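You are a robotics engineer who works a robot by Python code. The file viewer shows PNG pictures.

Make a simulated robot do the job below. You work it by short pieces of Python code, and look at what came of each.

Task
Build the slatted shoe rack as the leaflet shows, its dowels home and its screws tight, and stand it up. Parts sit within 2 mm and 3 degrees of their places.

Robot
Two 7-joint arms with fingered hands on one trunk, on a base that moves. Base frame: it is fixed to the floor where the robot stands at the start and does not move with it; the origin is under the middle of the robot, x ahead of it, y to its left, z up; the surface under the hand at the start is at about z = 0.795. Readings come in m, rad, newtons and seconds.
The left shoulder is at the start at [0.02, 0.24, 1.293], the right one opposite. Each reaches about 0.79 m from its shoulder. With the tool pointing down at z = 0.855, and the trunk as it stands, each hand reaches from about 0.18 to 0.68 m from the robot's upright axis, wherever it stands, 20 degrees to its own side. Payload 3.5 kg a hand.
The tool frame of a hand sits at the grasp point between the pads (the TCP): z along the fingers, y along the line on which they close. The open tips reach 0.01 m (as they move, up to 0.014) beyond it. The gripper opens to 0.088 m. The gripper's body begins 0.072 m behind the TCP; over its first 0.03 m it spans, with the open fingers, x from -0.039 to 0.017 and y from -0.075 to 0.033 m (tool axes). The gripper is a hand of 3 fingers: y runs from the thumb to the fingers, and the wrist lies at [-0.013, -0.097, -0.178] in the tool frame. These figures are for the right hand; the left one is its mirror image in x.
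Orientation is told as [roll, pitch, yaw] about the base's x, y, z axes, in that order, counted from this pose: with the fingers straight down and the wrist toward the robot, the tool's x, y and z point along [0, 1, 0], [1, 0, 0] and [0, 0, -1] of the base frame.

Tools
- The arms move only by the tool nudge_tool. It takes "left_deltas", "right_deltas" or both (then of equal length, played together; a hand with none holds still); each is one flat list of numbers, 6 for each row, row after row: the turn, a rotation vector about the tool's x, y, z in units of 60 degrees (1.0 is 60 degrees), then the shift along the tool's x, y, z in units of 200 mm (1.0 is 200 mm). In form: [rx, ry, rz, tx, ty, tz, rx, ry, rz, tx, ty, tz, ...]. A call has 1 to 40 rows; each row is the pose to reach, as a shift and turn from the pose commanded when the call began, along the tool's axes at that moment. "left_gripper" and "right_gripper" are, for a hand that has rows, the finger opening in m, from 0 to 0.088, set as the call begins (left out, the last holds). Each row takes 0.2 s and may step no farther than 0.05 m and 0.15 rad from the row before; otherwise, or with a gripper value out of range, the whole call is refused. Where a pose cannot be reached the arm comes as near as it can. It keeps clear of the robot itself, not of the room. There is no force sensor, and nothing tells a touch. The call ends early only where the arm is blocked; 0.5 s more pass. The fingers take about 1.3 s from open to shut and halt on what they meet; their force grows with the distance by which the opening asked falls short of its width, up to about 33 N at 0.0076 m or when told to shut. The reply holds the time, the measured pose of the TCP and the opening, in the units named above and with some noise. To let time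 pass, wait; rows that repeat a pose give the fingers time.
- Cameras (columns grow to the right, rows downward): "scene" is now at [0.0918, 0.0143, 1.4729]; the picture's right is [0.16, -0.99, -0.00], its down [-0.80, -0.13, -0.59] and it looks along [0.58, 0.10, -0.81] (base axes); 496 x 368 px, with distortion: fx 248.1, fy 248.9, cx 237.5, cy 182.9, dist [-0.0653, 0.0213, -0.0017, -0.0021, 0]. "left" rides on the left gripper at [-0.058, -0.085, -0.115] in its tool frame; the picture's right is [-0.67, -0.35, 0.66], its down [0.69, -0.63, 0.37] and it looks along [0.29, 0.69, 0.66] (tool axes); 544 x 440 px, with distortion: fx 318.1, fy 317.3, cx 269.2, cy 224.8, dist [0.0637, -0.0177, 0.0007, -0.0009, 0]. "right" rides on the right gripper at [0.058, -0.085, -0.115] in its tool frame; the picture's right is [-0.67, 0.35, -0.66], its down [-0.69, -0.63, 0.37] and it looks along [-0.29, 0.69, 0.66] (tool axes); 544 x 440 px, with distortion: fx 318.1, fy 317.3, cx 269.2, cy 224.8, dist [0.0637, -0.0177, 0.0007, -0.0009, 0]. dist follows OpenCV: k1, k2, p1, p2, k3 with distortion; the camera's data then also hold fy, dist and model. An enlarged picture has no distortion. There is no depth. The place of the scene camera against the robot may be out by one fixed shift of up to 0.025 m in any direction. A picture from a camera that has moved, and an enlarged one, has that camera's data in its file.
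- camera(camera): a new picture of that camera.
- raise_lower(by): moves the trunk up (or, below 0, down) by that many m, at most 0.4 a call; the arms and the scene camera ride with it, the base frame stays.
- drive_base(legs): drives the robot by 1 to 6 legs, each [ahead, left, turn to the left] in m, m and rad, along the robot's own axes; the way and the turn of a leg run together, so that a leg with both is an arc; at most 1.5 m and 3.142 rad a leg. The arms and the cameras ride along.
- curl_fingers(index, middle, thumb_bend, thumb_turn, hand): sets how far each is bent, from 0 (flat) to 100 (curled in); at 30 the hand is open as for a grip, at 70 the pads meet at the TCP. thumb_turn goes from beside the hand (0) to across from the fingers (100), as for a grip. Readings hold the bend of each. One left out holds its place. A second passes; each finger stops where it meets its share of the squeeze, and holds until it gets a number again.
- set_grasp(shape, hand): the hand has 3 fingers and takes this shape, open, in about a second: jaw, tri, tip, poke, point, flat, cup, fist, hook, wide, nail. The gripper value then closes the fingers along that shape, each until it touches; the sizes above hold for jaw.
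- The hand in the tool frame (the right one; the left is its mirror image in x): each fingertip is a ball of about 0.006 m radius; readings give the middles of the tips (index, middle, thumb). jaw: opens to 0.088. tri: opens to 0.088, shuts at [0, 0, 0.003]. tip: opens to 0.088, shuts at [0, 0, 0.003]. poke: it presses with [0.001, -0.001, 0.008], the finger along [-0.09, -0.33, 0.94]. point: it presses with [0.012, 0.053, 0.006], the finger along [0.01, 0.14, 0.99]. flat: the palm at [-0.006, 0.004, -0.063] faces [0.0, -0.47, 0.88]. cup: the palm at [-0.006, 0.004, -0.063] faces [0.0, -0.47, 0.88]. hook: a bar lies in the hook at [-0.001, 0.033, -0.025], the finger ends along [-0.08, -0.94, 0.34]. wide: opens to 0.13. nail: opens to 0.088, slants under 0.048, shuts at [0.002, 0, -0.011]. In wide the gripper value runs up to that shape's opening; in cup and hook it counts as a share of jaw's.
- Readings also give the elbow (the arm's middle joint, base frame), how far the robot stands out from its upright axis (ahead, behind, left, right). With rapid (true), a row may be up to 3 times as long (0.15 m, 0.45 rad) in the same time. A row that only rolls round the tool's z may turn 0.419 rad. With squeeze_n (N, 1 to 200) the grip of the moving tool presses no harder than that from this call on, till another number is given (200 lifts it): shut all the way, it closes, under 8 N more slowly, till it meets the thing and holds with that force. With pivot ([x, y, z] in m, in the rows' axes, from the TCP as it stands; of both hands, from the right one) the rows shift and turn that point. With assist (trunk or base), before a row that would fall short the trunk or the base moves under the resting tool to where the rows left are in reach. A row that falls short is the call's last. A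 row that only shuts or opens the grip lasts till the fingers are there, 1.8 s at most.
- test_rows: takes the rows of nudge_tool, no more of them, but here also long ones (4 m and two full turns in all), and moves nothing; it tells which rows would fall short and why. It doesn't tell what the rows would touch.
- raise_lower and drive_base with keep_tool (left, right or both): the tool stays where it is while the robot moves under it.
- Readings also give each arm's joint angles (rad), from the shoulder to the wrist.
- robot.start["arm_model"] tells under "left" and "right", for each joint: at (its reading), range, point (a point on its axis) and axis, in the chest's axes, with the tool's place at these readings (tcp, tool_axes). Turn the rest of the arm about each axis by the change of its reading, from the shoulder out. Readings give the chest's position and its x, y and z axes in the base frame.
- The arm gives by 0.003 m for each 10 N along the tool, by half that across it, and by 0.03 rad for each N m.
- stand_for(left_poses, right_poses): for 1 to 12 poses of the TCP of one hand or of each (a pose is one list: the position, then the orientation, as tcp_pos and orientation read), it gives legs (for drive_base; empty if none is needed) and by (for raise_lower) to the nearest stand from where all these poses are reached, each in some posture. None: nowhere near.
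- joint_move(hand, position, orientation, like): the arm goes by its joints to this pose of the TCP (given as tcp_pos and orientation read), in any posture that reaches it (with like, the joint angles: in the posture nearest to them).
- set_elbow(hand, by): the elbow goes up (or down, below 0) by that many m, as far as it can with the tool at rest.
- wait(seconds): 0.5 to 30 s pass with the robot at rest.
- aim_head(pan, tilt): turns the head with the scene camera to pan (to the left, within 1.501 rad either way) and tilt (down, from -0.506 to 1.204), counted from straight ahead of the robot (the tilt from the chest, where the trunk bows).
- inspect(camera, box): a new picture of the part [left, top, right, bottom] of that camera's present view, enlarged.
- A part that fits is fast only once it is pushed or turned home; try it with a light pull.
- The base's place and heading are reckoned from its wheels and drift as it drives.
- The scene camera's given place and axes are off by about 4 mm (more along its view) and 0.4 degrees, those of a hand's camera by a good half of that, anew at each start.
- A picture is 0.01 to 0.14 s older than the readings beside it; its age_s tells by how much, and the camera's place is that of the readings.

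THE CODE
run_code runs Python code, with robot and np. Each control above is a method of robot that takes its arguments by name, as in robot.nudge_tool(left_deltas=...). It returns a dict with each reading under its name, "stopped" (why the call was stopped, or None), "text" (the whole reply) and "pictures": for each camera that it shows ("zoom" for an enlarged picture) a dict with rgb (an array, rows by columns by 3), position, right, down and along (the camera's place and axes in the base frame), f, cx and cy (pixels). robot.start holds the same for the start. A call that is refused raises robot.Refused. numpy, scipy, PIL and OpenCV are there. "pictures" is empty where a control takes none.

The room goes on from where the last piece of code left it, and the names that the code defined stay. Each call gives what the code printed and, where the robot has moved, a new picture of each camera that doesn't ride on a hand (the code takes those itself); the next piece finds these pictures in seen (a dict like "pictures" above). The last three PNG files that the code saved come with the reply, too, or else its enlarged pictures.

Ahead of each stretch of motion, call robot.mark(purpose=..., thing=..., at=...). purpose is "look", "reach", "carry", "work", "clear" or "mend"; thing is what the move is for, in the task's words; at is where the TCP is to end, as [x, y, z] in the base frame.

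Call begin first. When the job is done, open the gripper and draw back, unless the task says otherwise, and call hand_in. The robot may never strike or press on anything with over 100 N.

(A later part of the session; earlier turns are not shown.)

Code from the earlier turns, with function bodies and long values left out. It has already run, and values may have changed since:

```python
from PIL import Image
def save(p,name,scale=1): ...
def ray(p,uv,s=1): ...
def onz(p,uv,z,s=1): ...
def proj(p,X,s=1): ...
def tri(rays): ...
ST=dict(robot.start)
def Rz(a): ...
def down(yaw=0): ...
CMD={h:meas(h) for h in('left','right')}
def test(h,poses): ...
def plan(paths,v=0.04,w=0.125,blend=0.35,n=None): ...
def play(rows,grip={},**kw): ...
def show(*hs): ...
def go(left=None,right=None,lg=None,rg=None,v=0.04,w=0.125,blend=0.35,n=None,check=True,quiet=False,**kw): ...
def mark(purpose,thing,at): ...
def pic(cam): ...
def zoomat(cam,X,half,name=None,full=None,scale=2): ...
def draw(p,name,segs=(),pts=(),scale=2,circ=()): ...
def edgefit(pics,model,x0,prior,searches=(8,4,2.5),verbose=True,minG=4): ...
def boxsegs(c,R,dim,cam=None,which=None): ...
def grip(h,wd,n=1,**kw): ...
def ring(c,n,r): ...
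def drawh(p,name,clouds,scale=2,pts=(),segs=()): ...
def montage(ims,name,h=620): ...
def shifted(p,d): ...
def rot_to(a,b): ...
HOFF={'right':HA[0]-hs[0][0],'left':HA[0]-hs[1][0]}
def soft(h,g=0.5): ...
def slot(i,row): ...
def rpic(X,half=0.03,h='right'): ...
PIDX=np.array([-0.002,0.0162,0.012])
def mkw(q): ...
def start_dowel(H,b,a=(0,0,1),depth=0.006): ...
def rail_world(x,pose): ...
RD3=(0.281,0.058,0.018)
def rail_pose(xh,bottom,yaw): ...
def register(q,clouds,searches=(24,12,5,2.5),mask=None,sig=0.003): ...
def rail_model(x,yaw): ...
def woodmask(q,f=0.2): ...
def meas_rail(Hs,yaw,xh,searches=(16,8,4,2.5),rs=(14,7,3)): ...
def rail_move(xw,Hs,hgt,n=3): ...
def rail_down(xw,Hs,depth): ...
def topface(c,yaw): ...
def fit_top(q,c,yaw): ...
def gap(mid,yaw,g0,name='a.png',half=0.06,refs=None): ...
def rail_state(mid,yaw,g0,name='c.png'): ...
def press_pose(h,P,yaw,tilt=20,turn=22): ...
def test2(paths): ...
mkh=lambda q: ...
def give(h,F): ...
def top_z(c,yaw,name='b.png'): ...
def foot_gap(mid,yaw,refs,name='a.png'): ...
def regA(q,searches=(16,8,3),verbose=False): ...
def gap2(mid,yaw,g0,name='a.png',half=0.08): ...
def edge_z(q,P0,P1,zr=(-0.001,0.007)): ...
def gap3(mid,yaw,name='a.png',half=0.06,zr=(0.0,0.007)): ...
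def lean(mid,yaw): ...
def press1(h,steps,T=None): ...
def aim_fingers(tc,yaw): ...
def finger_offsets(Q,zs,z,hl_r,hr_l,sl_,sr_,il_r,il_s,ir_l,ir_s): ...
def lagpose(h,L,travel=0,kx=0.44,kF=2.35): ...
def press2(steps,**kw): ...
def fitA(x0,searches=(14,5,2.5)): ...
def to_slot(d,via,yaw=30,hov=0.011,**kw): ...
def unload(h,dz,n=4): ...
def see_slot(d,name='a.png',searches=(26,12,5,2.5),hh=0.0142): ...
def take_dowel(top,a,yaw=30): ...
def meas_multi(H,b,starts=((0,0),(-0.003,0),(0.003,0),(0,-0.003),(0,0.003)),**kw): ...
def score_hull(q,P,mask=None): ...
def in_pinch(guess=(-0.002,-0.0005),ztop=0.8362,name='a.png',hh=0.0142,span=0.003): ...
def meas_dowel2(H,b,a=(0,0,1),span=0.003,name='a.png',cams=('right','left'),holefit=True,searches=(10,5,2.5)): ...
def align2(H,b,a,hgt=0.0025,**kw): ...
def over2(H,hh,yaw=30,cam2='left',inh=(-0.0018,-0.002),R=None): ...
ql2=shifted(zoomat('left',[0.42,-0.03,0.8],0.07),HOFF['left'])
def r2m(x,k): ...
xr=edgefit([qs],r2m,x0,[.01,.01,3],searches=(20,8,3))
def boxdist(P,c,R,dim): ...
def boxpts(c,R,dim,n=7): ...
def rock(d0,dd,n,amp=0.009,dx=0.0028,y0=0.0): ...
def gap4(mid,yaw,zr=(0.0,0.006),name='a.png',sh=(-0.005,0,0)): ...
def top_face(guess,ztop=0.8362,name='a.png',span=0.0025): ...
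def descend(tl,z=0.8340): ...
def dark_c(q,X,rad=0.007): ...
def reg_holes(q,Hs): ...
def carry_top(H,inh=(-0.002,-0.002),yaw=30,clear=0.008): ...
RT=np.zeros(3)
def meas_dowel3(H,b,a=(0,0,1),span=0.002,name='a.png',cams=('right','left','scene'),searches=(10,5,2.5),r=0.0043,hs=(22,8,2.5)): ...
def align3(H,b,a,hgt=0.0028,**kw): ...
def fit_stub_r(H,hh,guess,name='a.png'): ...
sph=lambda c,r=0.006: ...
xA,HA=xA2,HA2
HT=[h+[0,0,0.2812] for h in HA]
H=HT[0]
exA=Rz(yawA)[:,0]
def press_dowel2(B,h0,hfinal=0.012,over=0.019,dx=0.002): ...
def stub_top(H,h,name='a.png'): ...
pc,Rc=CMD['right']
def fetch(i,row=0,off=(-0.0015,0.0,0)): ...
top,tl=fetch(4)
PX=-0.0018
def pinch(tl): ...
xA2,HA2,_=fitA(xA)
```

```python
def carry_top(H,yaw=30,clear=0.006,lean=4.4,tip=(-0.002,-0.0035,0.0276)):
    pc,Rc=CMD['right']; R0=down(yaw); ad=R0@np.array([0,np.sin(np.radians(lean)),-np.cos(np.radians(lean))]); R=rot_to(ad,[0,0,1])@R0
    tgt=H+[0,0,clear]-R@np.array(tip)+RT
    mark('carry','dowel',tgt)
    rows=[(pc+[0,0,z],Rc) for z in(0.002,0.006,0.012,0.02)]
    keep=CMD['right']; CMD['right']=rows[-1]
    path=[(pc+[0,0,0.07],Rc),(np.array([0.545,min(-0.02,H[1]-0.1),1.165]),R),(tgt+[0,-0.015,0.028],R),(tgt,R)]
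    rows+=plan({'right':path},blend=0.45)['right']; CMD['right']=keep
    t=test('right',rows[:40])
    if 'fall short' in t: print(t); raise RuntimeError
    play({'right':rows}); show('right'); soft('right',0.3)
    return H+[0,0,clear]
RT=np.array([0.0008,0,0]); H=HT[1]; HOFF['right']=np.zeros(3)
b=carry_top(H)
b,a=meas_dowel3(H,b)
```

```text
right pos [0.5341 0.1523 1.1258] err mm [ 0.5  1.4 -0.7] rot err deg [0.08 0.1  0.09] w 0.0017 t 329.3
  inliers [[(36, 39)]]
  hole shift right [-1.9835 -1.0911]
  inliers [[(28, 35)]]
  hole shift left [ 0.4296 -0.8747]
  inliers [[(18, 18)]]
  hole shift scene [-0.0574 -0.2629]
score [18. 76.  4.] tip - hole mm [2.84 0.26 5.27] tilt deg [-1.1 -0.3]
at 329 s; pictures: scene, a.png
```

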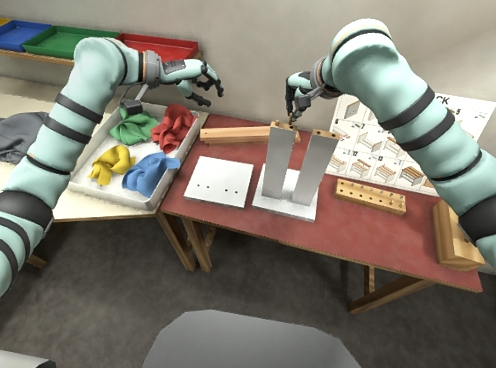

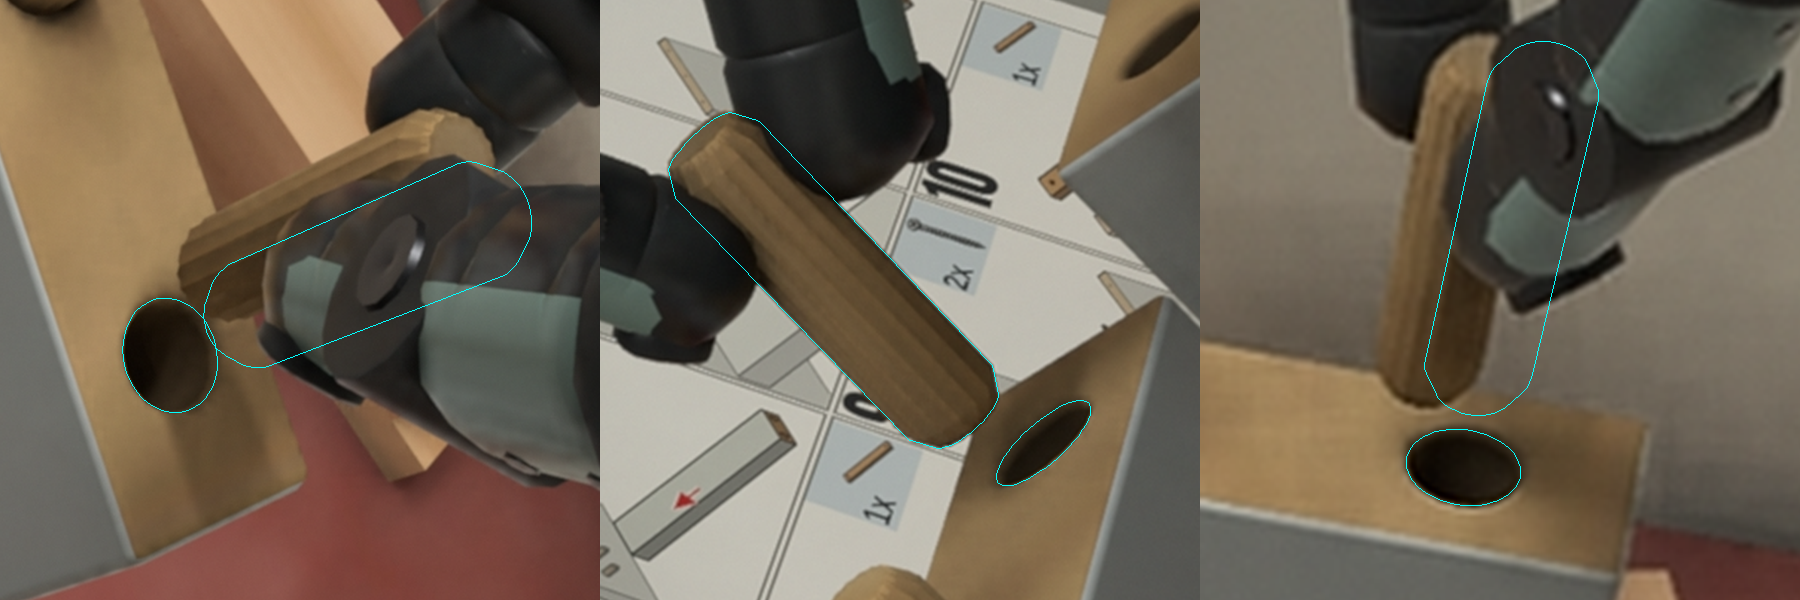

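```python
b,a=meas_dowel3(H,b+[-0.001,0.0036,0.001],a,span=0.001)
```

```text
inliers [[(36, 42)]]
  hole shift right [-0.0099  0.0052]
  inliers [[(26, 34)]]
  hole shift left [ 0.0092 -0.0581]
  inliers [[(24, 24)]]
  hole shift scene [ 0.0918 -0.0325]
score [55. 80. 30.] tip - hole mm [1.2  4.19 6.77] tilt deg [-2.1  0.8]
at 329 s; pictures: a.png
```

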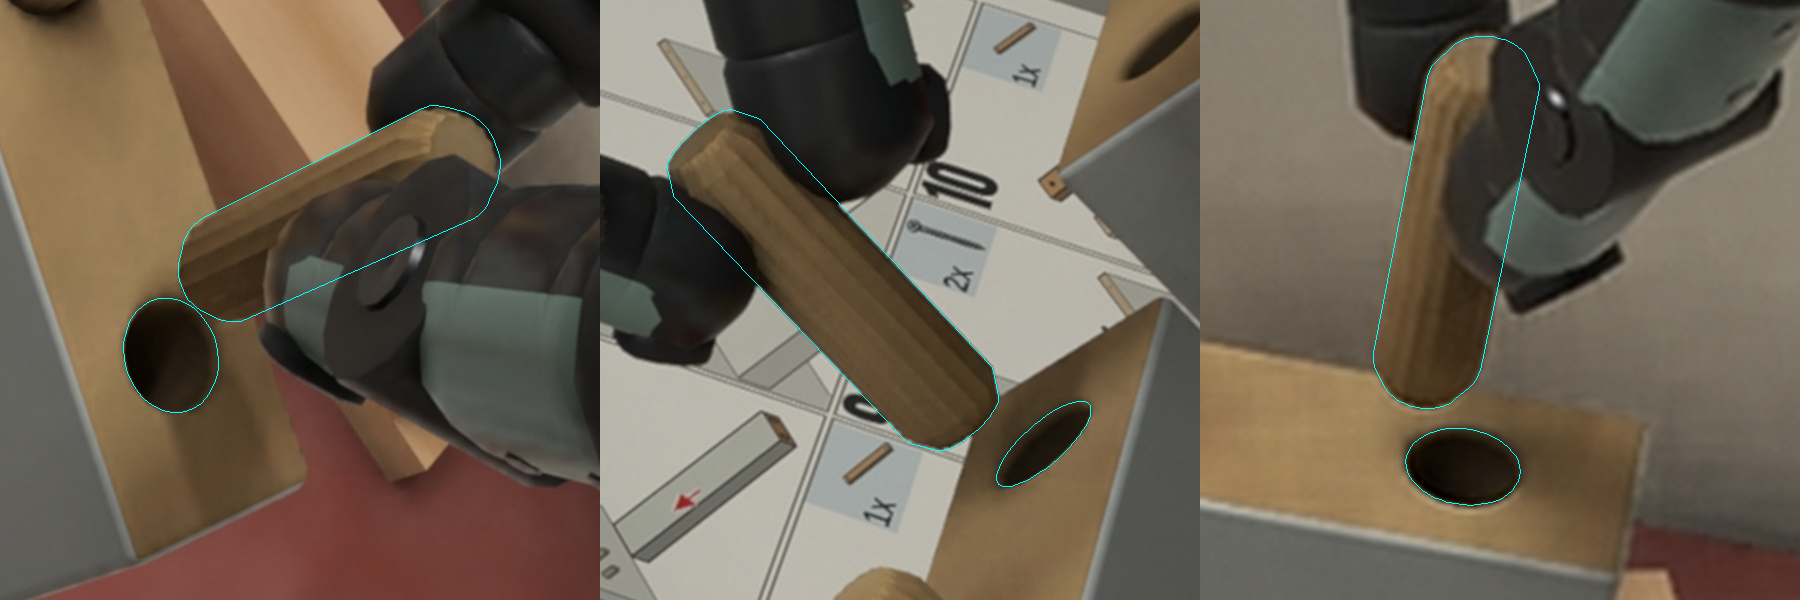

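```python
b,a=align3(H,b,a)
if np.linalg.norm((b-H)[:2])<0.0014 and np.linalg.norm(a[:2])<0.035:
    start_dowel(H,b,a,depth=0.0062); hh=stub_top(H,0.027,name='b.png')
```

```text
inliers [[(26, 28)]]
  hole shift right [-0.7798  0.1805]
  inliers [[(24, 27)]]
  hole shift left [ 0.1429 -0.1212]
  inliers [[(14, 14)]]
  hole shift scene [-0.4191 -0.0836]
score [68. 63. 25.] tip - hole mm [ 1.62 -0.96  1.78] tilt deg [-0.9  0.3]
at 330 s; pictures: scene, a.png
```

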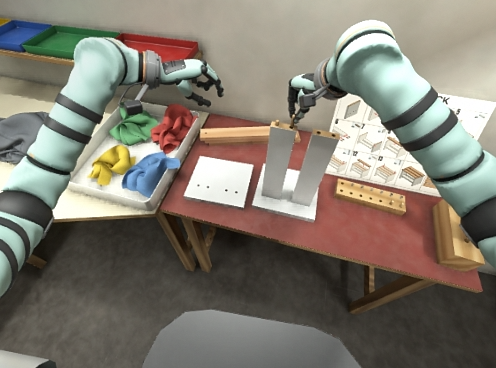

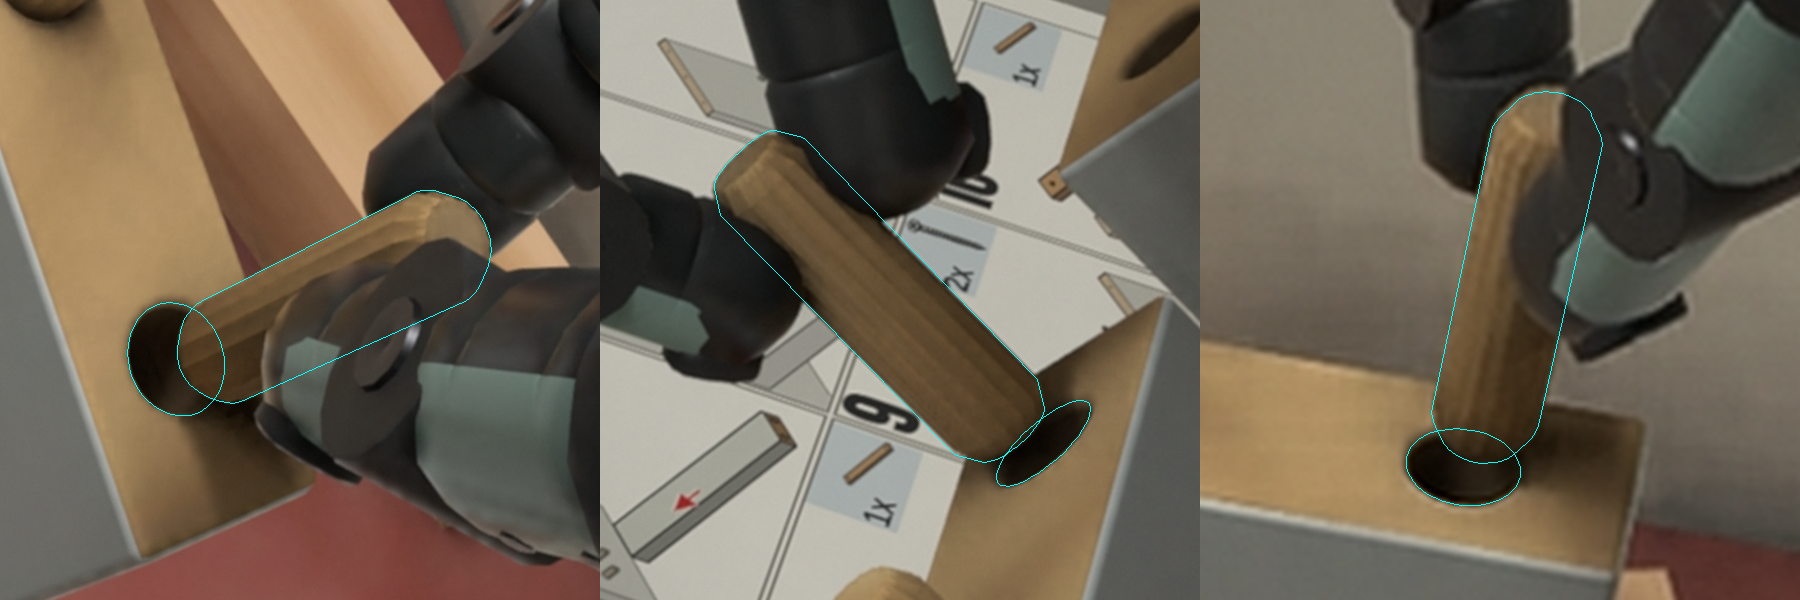

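```python
b2=b.copy(); b2[:2]=H[:2]+0.8*(b-H)[:2]
start_dowel(H,b2,a,depth=0.0062); hh=stub_top(H,0.027,name='b.png'); save(rpic(H+[0,0,0.014]),'a.png',1.5)
```

```text
right pos [0.5332 0.1468 1.1148] err mm [ 0.6 -0.6  0.5] rot err deg [-0.07 -0.2   0.02] w 0.0017 t 331.7
score 63 shift [-0.4  0.6] stands out mm 26.98
at 332 s; pictures: scene, b.png, a.png
```

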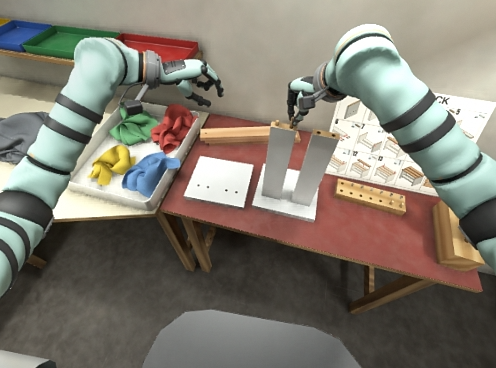

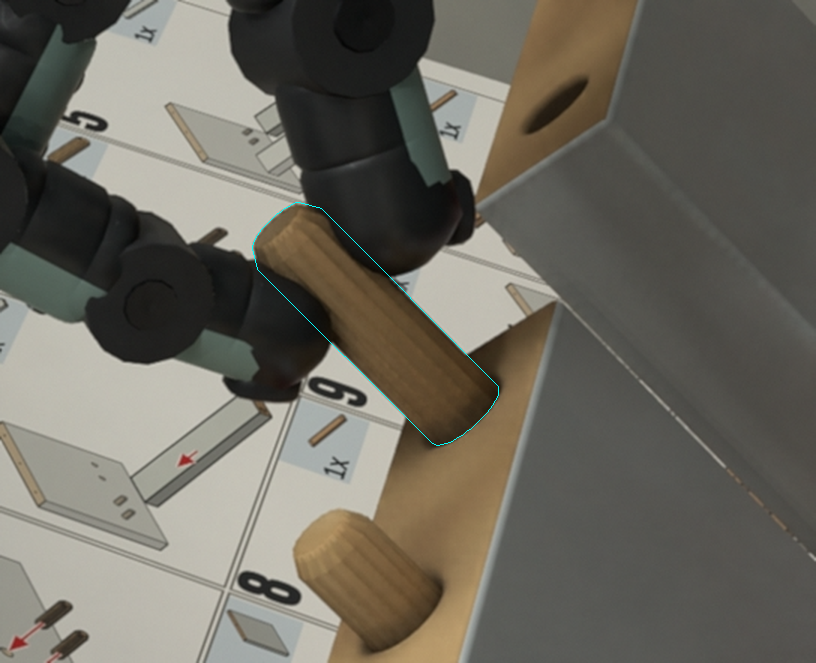

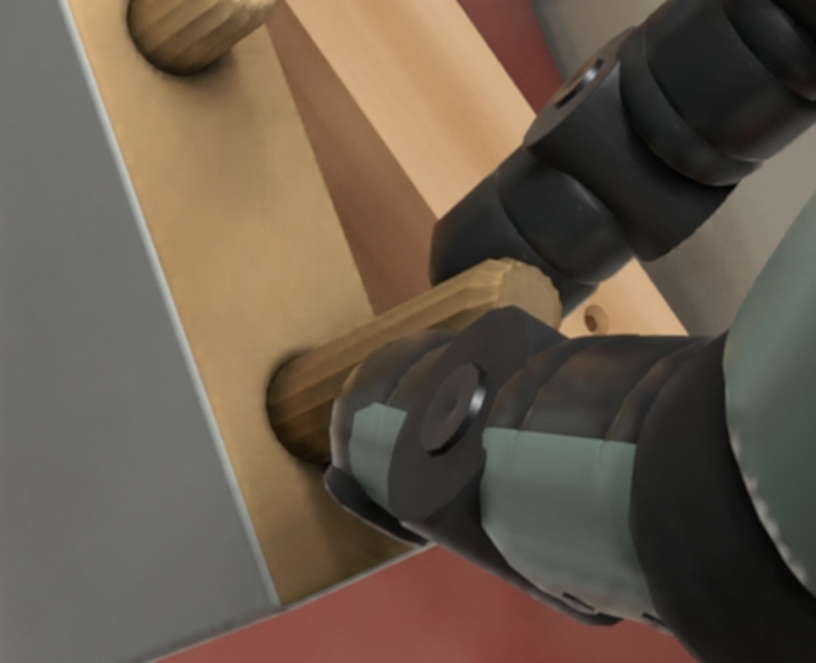

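```python
def over3(H,hh,yaw=30,inh=(-0.002,-0.001)):
    pc,Rc=CMD['right']; R=down(yaw); top=pc+Rc@np.array([inh[0],inh[1],-0.0055]); top[2]=H[2]+hh
    tg=top-R@PIDX+[0,0,0.003]; mark('reach','dowel',tg)
    grip('right',0.02,n=1)
    go(right=[(np.r_[pc[:2],tg[2]+0.004],R),(tg,R)],v=0.012,blend=0.3,squeeze_n=30); soft('right',0.3)
    return fit_stub_r(H,hh,(-0.003,0.017))
B=over3(H,hh)
```

```text
right pos [0.5324 0.1477 1.113 ] err mm [-0.2  0.3 -1.3] rot err deg [-0.09  0.05  0.02] w 0.0211 t 333.2
[[-0.0002, 0.0156, 0.0028], [-0.0068, -0.0028, -0.0419], [-0.0004, -0.0173, 0.0025]] [60.0, 95.0, 61.0, 100.0]
right pos [0.5176 0.14   1.1346] err mm [-0.1  1.5 -0.1] rot err deg [-0.09 -0.19 -0.03] w 0.0213 t 334.7
score 65 dowel in tool [-0.0005  0.0159  0.015 ]
at 335 s; pictures: scene, a.png
```

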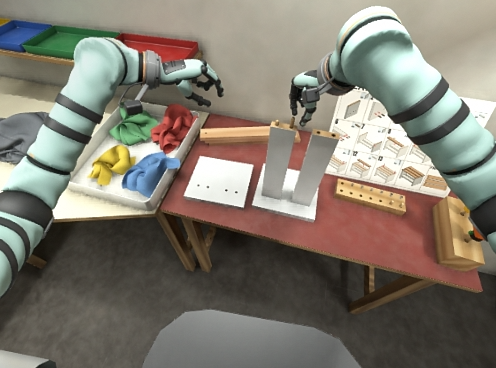

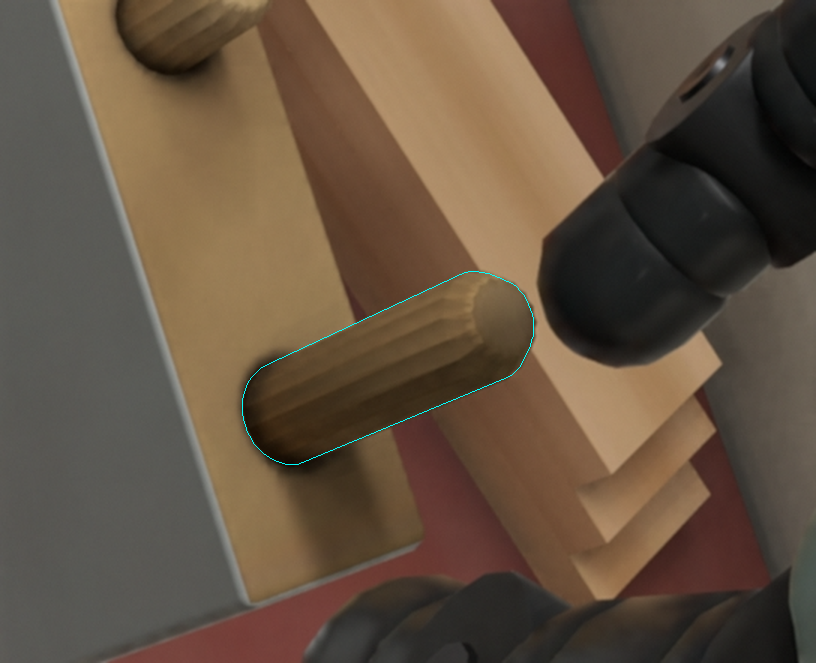

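```python
press_dowel2(B,hh,over=0.0222,dx=0.003); stub_top(H,0.012)
```

```text
right pos [0.5186 0.1417 1.1111] err mm [-1.1  2.  16.6] rot err deg [ 1.1  -1.57  0.09] w 0.0178 t 337.7
score 40 shift [-1.3  2.3] stands out mm 11.26
at 338 s; pictures: scene, a.png
```

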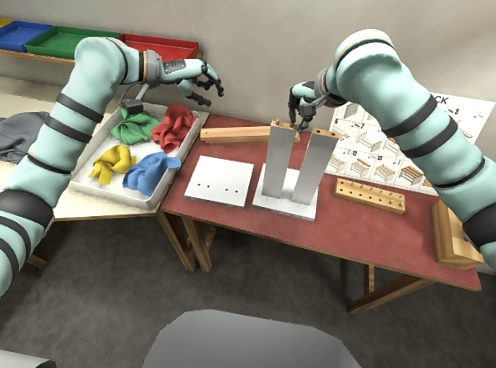

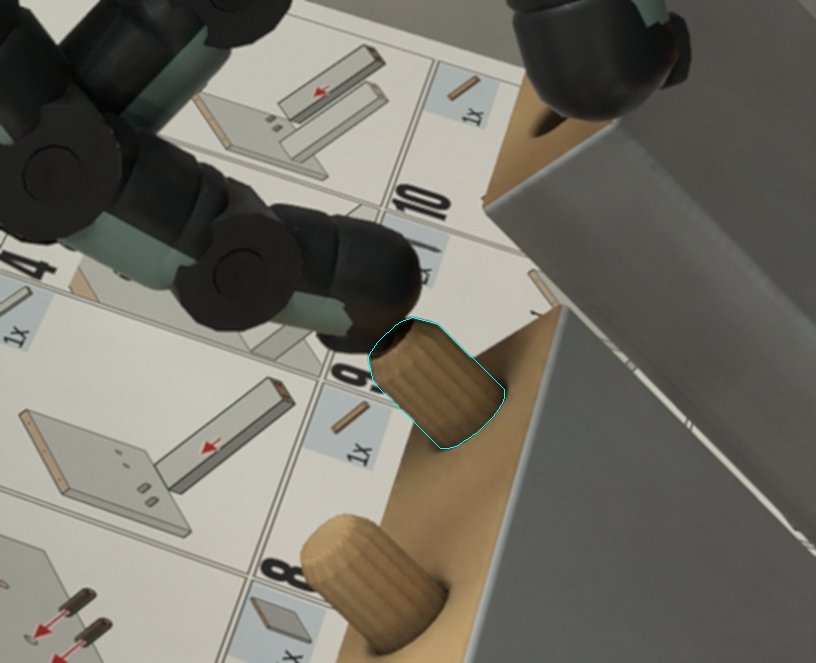

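```python
pc,Rc=CMD['right']; play({'right':[(pc+[0,0,-z],Rc) for z in(0.001,0.002)]}); show('right')
h2=stub_top(H,0.0115)
if h2>0.0109:
    top,tl=fetch(5,off=(-0.0015,-0.001,0))
    for i in(0,1): stub_top(HT[i],0.0115,name=None)
```

```text
right pos [0.5181 0.1387 1.1122] err mm [-1.6 -1.  19.7] rot err deg [ 1.12 -1.83  0.09] w 0.0196 t 338.6
score 40 shift [-1.2  1.1] stands out mm 10.65
at 339 s; pictures: scene, a.png
```

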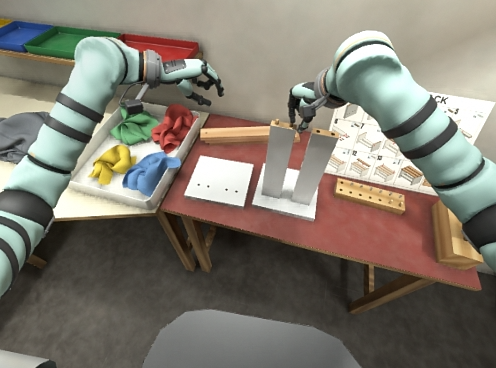

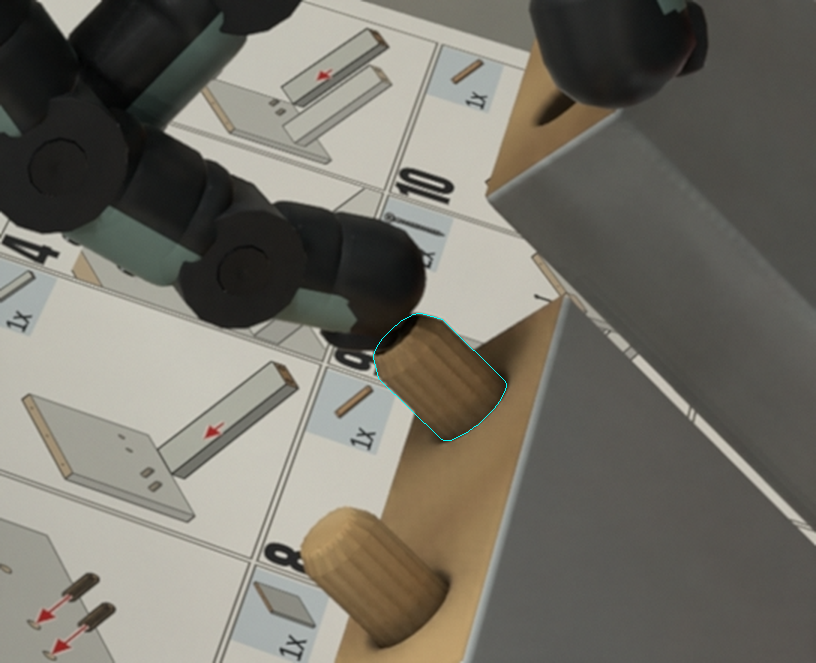

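```python
R2=Rz(xr[2]); c2=np.r_[xr[:2],0.8025]; e=c2+R2@np.array([0,0.1405,0]); ax=R2[:,1]
hs=[e+R2@np.array([s,0,0]) for s in(0.016,-0.016)]
q=ql2
# register on the end face
def m(x,k): return boxsegs(c2+x[:3],Rz(xr[2]+x[3])@np.array([[0,1,0],[1,0,0],[0,0,-1.]]),RD3,cam=q['position'])
x=edgefit([q],m,[0.003,0,0,0],[.003,.003,.002,.5],searches=(16,8,3)); print(x)
R2=Rz(xr[2]+x[3]); e=c2+x[:3]+R2@np.array([0,0.1405,0]); ax=R2[:,1]; hs=[e+R2@np.array([s,0,0]) for s in(0.016,-0.016)]
ims=[]
for h_ in hs:
    u,v=proj(q,h_,8)[0]
    im=drawh(q,None,[ring(h_,ax,0.004)]+[ring(h_-ax*d,ax,0.004) for d in(0.018,0.022)],scale=8); ims.append(im.crop((int(u-280),int(v-280),int(u+280),int(v+280))))
    arr=np.clip(q['rgb'].astype(float)*2.2,0,255).astype(np.uint8); im=Image.fromarray(arr).resize((arr.shape[1]*8,arr.shape[0]*8),Image.LANCZOS); ims.append(im.crop((int(u-280),int(v-280),int(u+280),int(v+280))))
montage(ims,'a.png',h=480)
```

```text
0/0:n8 +1.7 0/1:n13 +0.0 0/2:n24 -0.1 0/4:n24 +0.1 0/5:n24 -2.4 0/7:n24 -0.0 0/8:n22 +0.0
[ 0.0017 -0.0036 -0.001   0.1808]
at 339 s; pictures: a.png
```

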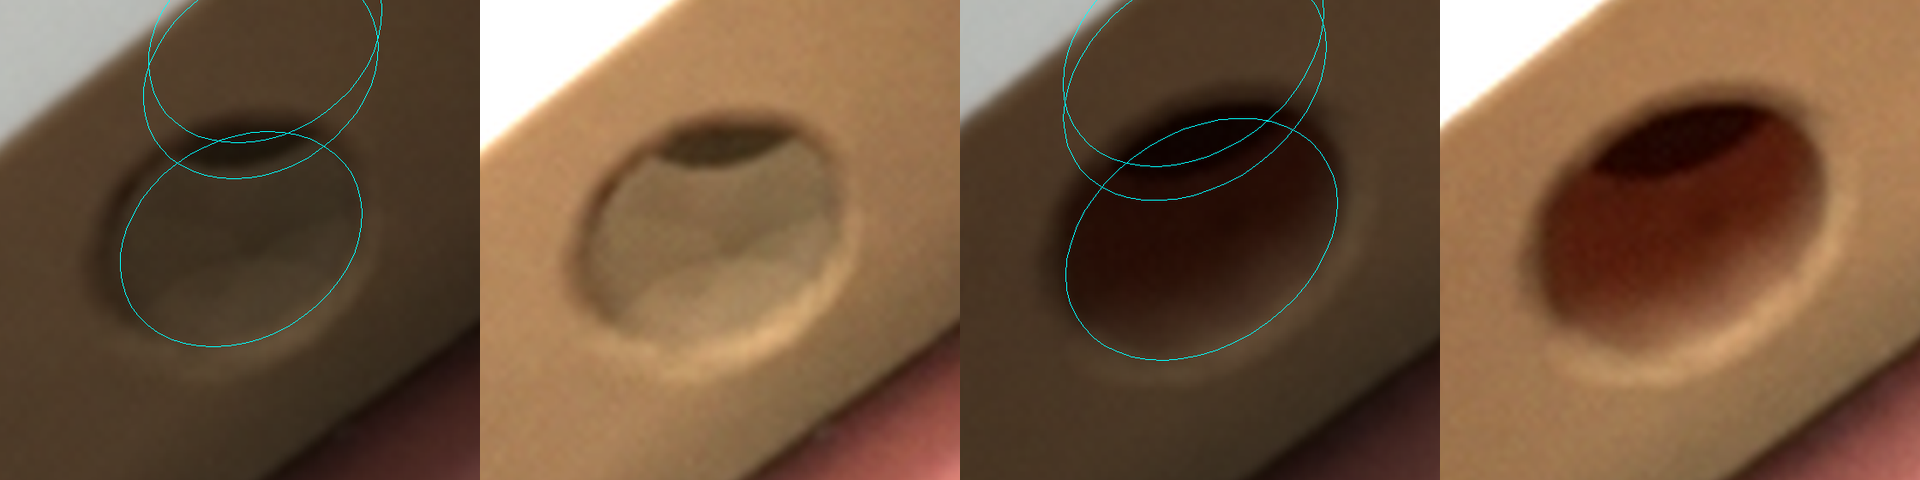

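```python
pc,Rc=CMD['right']; play({'right':[(pc+[0,0,-z]+exA*0.0003,Rc) for z in(0.0007,0.0013)]}); show('right')
h2=stub_top(H,0.0105); stub_top(HT[0],0.0115,name='b.png')
```

```text
right pos [0.5178 0.1394 1.111 ] err mm [-2.2 -0.3 19.8] rot err deg [ 1.17 -1.93  0.09] w 0.0206 t 339.5
score 37 shift [-1.   1.1] stands out mm 10.49
score 55 shift [-1.1  1. ] stands out mm 11.41
at 340 s; pictures: scene, a.png, b.png
```

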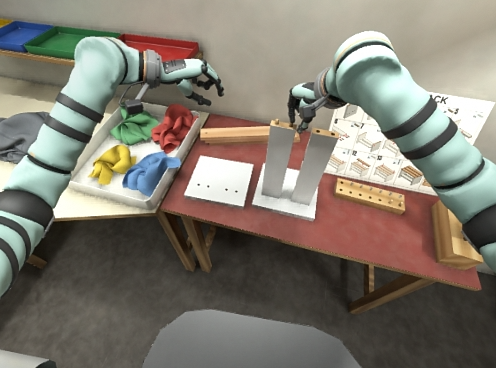

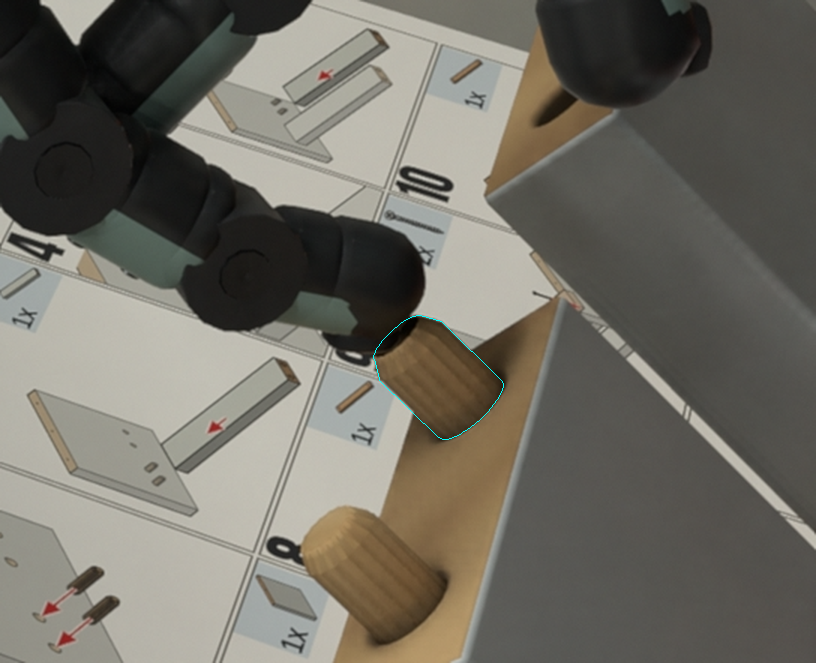

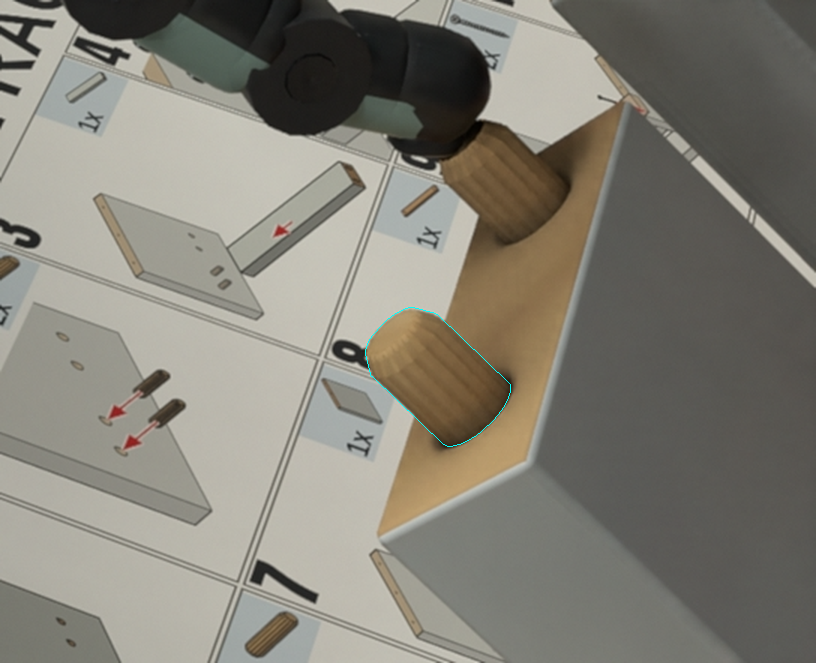

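```python
pc,Rc=CMD['right']; dH=HT[0]-HT[1]; PF=pc-HT[1]
mark('mend','dowel',pc+dH+[0,0,0.02])
f=lambda z:np.array([0,0,z])-exA*0.003*min(1,z/0.022)
rows=[(pc+f(z),Rc) for z in(0.006,0.014,0.022,0.028)]+[(pc+f(0.031)+dH*t,Rc) for t in(0.3,0.7)]+[(pc+dH+f(z),Rc) for z in(0.029,0.026,0.023,0.019,0.015,0.011,0.007,0.004,0.0015,0)]
play({'right':rows}); show('right')
stub_top(HT[0],0.0107); stub_top(HT[1],0.0105,name=None)
```

```text
right pos [0.5219 0.1749 1.1112] err mm [-1.4  3.4 20. ] rot err deg [ 1.22 -1.77  0.09] w 0.0187 t 343.3
score 36 shift [-1.4  0.9] stands out mm 10.15
score 52 shift [-1.3  0.8] stands out mm 10.7
at 343 s; pictures: scene, a.png
```

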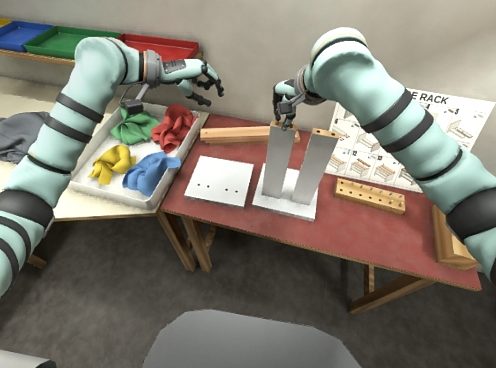

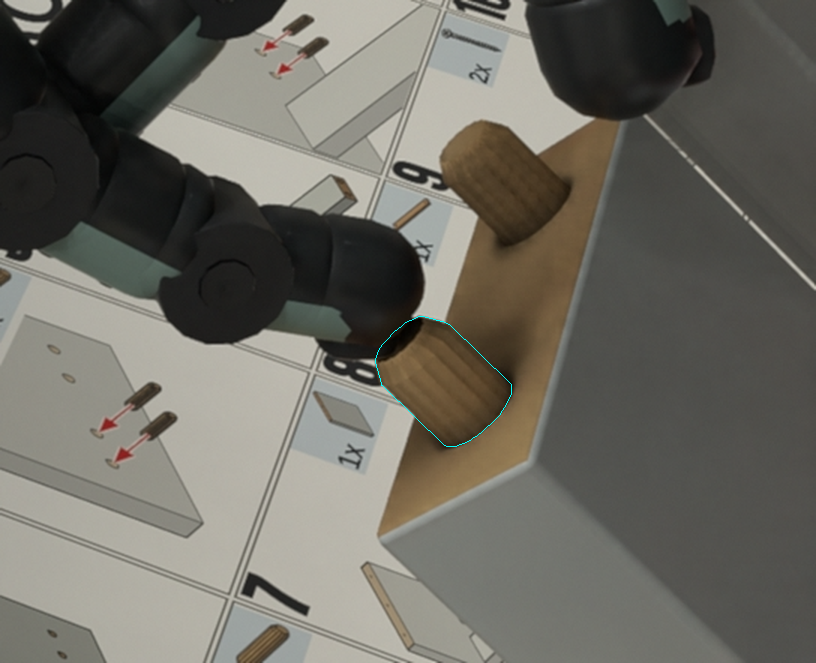

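```python
top,tl=fetch(5,off=(-0.0012,-0.001,0))
for i in(0,1): stub_top(HT[i],0.0105,name=None)
xA2,HA2,_=fitA(xA); print(xA,xA2)
top,tl=top_face(tl[:2],span=0.002,name='b.png')
```

```text
right pos [ 0.5588 -0.2018  0.8433] err mm [ 0.1 -2.1 -0.7] rot err deg [ 0.11 -0.2   0.14] w 0.0213 t 348.0
score 4.17 top in tool mm [-1.12  0.2   7.52]
score 58 shift [-1.5 -1.7] stands out mm 10.4
score 57 shift [-1.5 -1.8] stands out mm 10.8
0/0:n19 -0.2 0/1:n24 +0.1 0/2:n24 +0.0 0/3:n6 -0.2
[ 0.5655  0.1147 -5.9136] [ 0.5654  0.1147 -5.8859]
score 3.97 top in tool mm [-1.21  0.25  7.52]
at 348 s; pictures: scene, b.png
```

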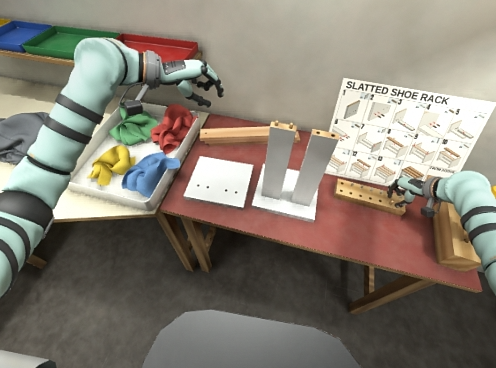

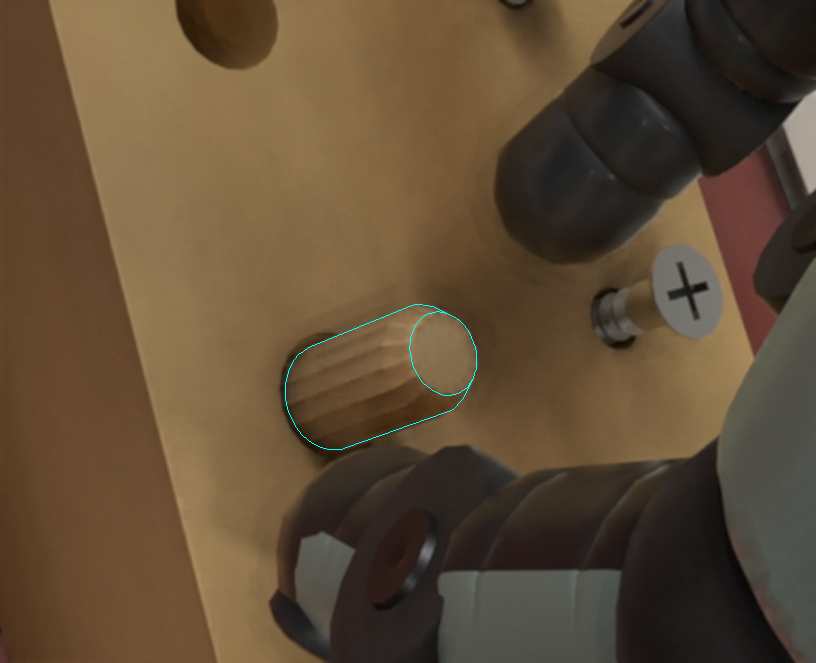

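```python
save(pic('left'),'a.png',2); save(pic('right'),'c.png',1.5); zoomat('scene',[0.45,-0.33,0.93],0.16,'b.png'); print(ST['right_elbow'])
```

```text
[0.2023, -0.2135, 1.0941]
at 348 s; pictures: a.png, c.png, b.png
```

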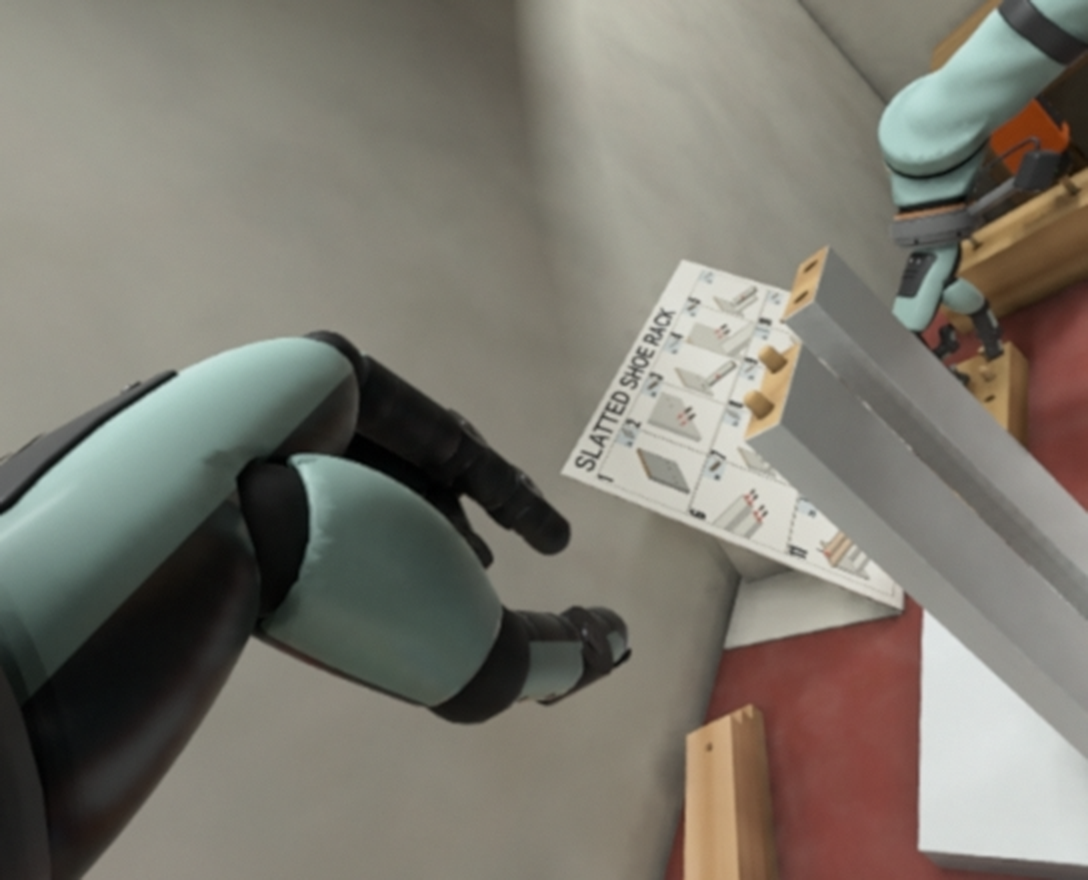

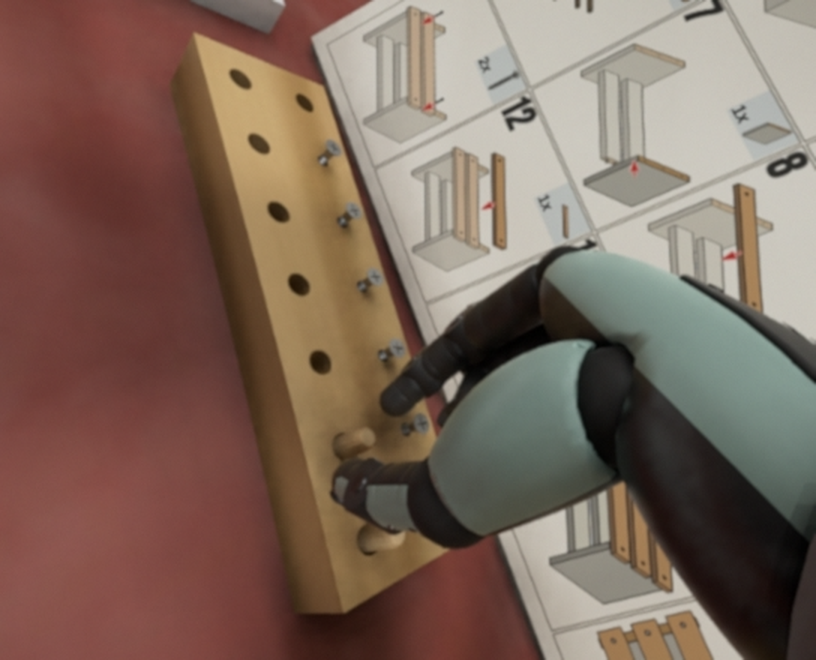

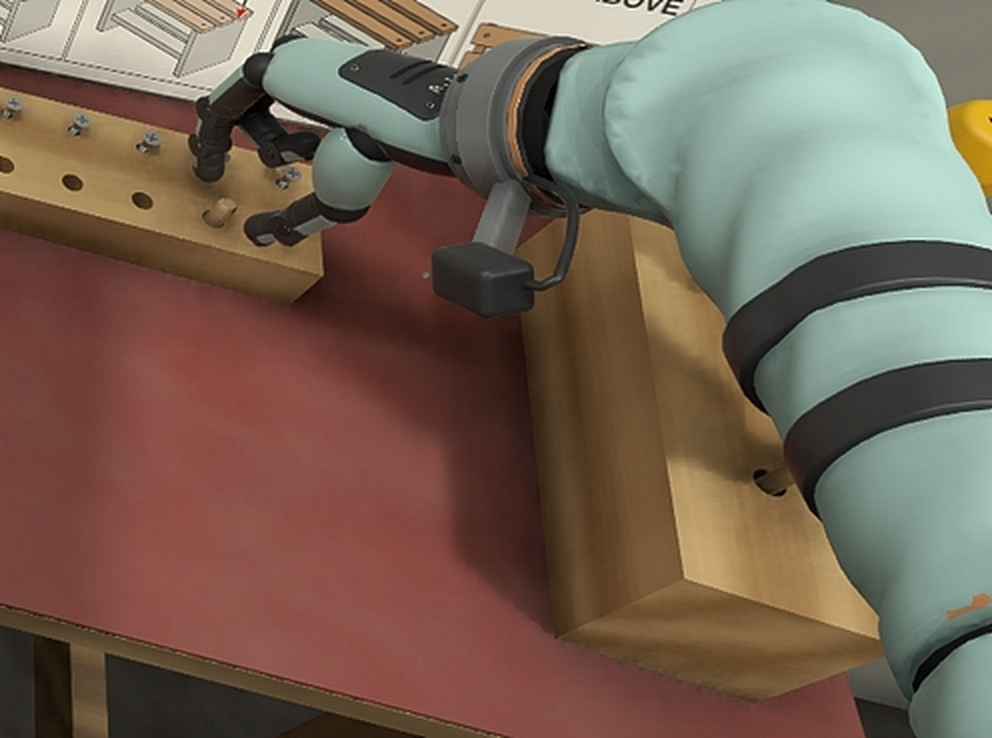

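```python
qz=zoomat('scene',[0.45,-0.33,0.93],0.16); pL=shifted(pic('left'),HOFF['left'])
D0,e=tri([ray(qz,(769/2,482/2)),ray(pL,(1072/2,191/2))]); print('driver hole',D0,e)
for nm,uv in(('near-left top corner',(686,579)),('near-left bottom',(557,638))):
    print(nm,onz(qz,np.array(uv)/2,D0[2] if 'top' in nm else 0.7935))
print('yellow hole',onz(pL,(975/2,247/2),D0[2]))
ql=shifted(zoomat('left',D0+[0,0,0.06],0.13),HOFF['left']); draw(ql,'a.png',[(D0,D0+[0,0,0.2])],pts=[D0+[0,0,z] for z in(0.05,0.1,0.15,0.2)])
```

```text
driver hole [ 0.4383 -0.3617  0.8674] [0.0009391640363058438, 0.0009391640363057857]
near-left top corner [ 0.392  -0.3163  0.8674]
near-left bottom [ 0.3941 -0.3196  0.7935]
yellow hole [ 0.523  -0.3762  0.8674]
at 348 s; pictures: a.png
```

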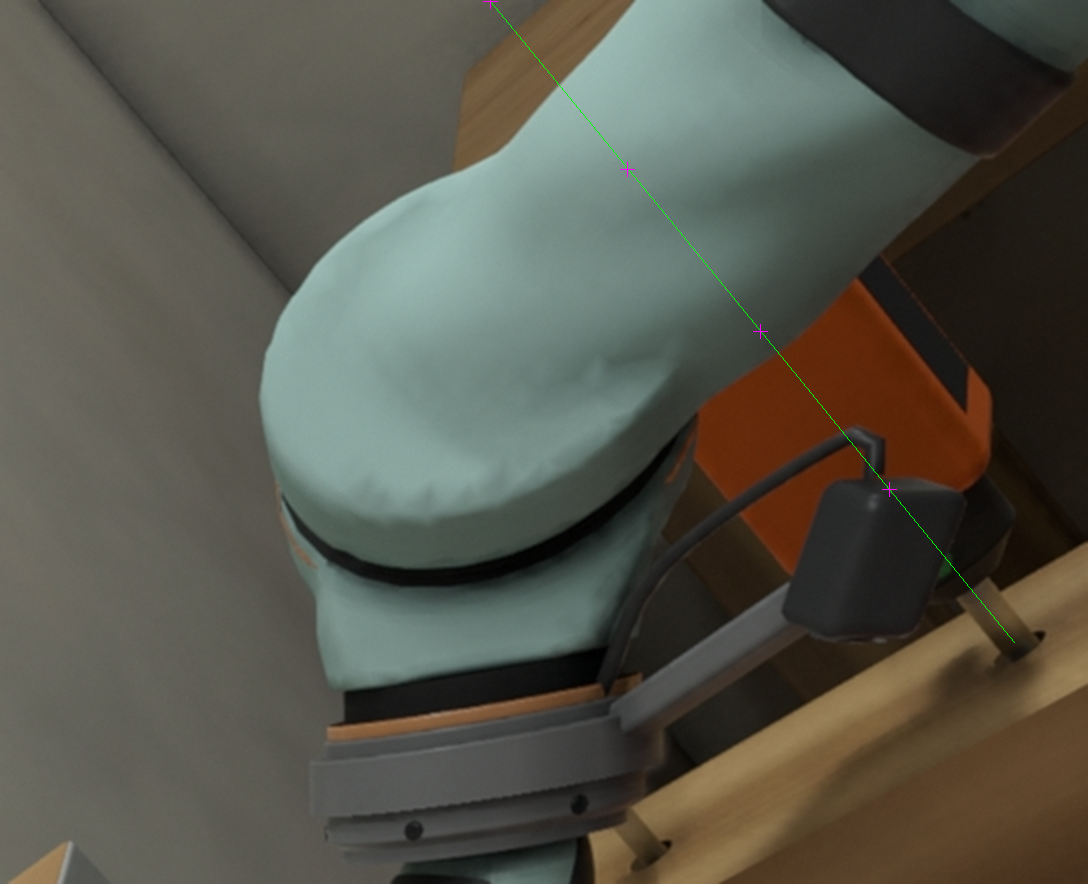

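```python
PX=-0.002
pinch(tl)
```

```text
right pos [ 0.5594 -0.1984  0.835 ] err mm [0.2 1.  1. ] rot err deg [-0.06 -0.13 -0.03] w 0.0213 t 349.6
score 4.33 top in tool mm [-2.53 -2.68 -2.2 ]
right pos [ 0.5594 -0.1982  0.8351] err mm [0.2 1.2 1.1] rot err deg [-0.06 -0.13 -0.03] w 0.0039 t 351.3
[[0.0013, 0.0079, 0.0032], [-0.007, -0.0031, -0.045], [0.0004, -0.0085, 0.0022]] [68.0, 97.0, 68.0, 100.0]
at 351 s; pictures: scene, a.png, b.png
```

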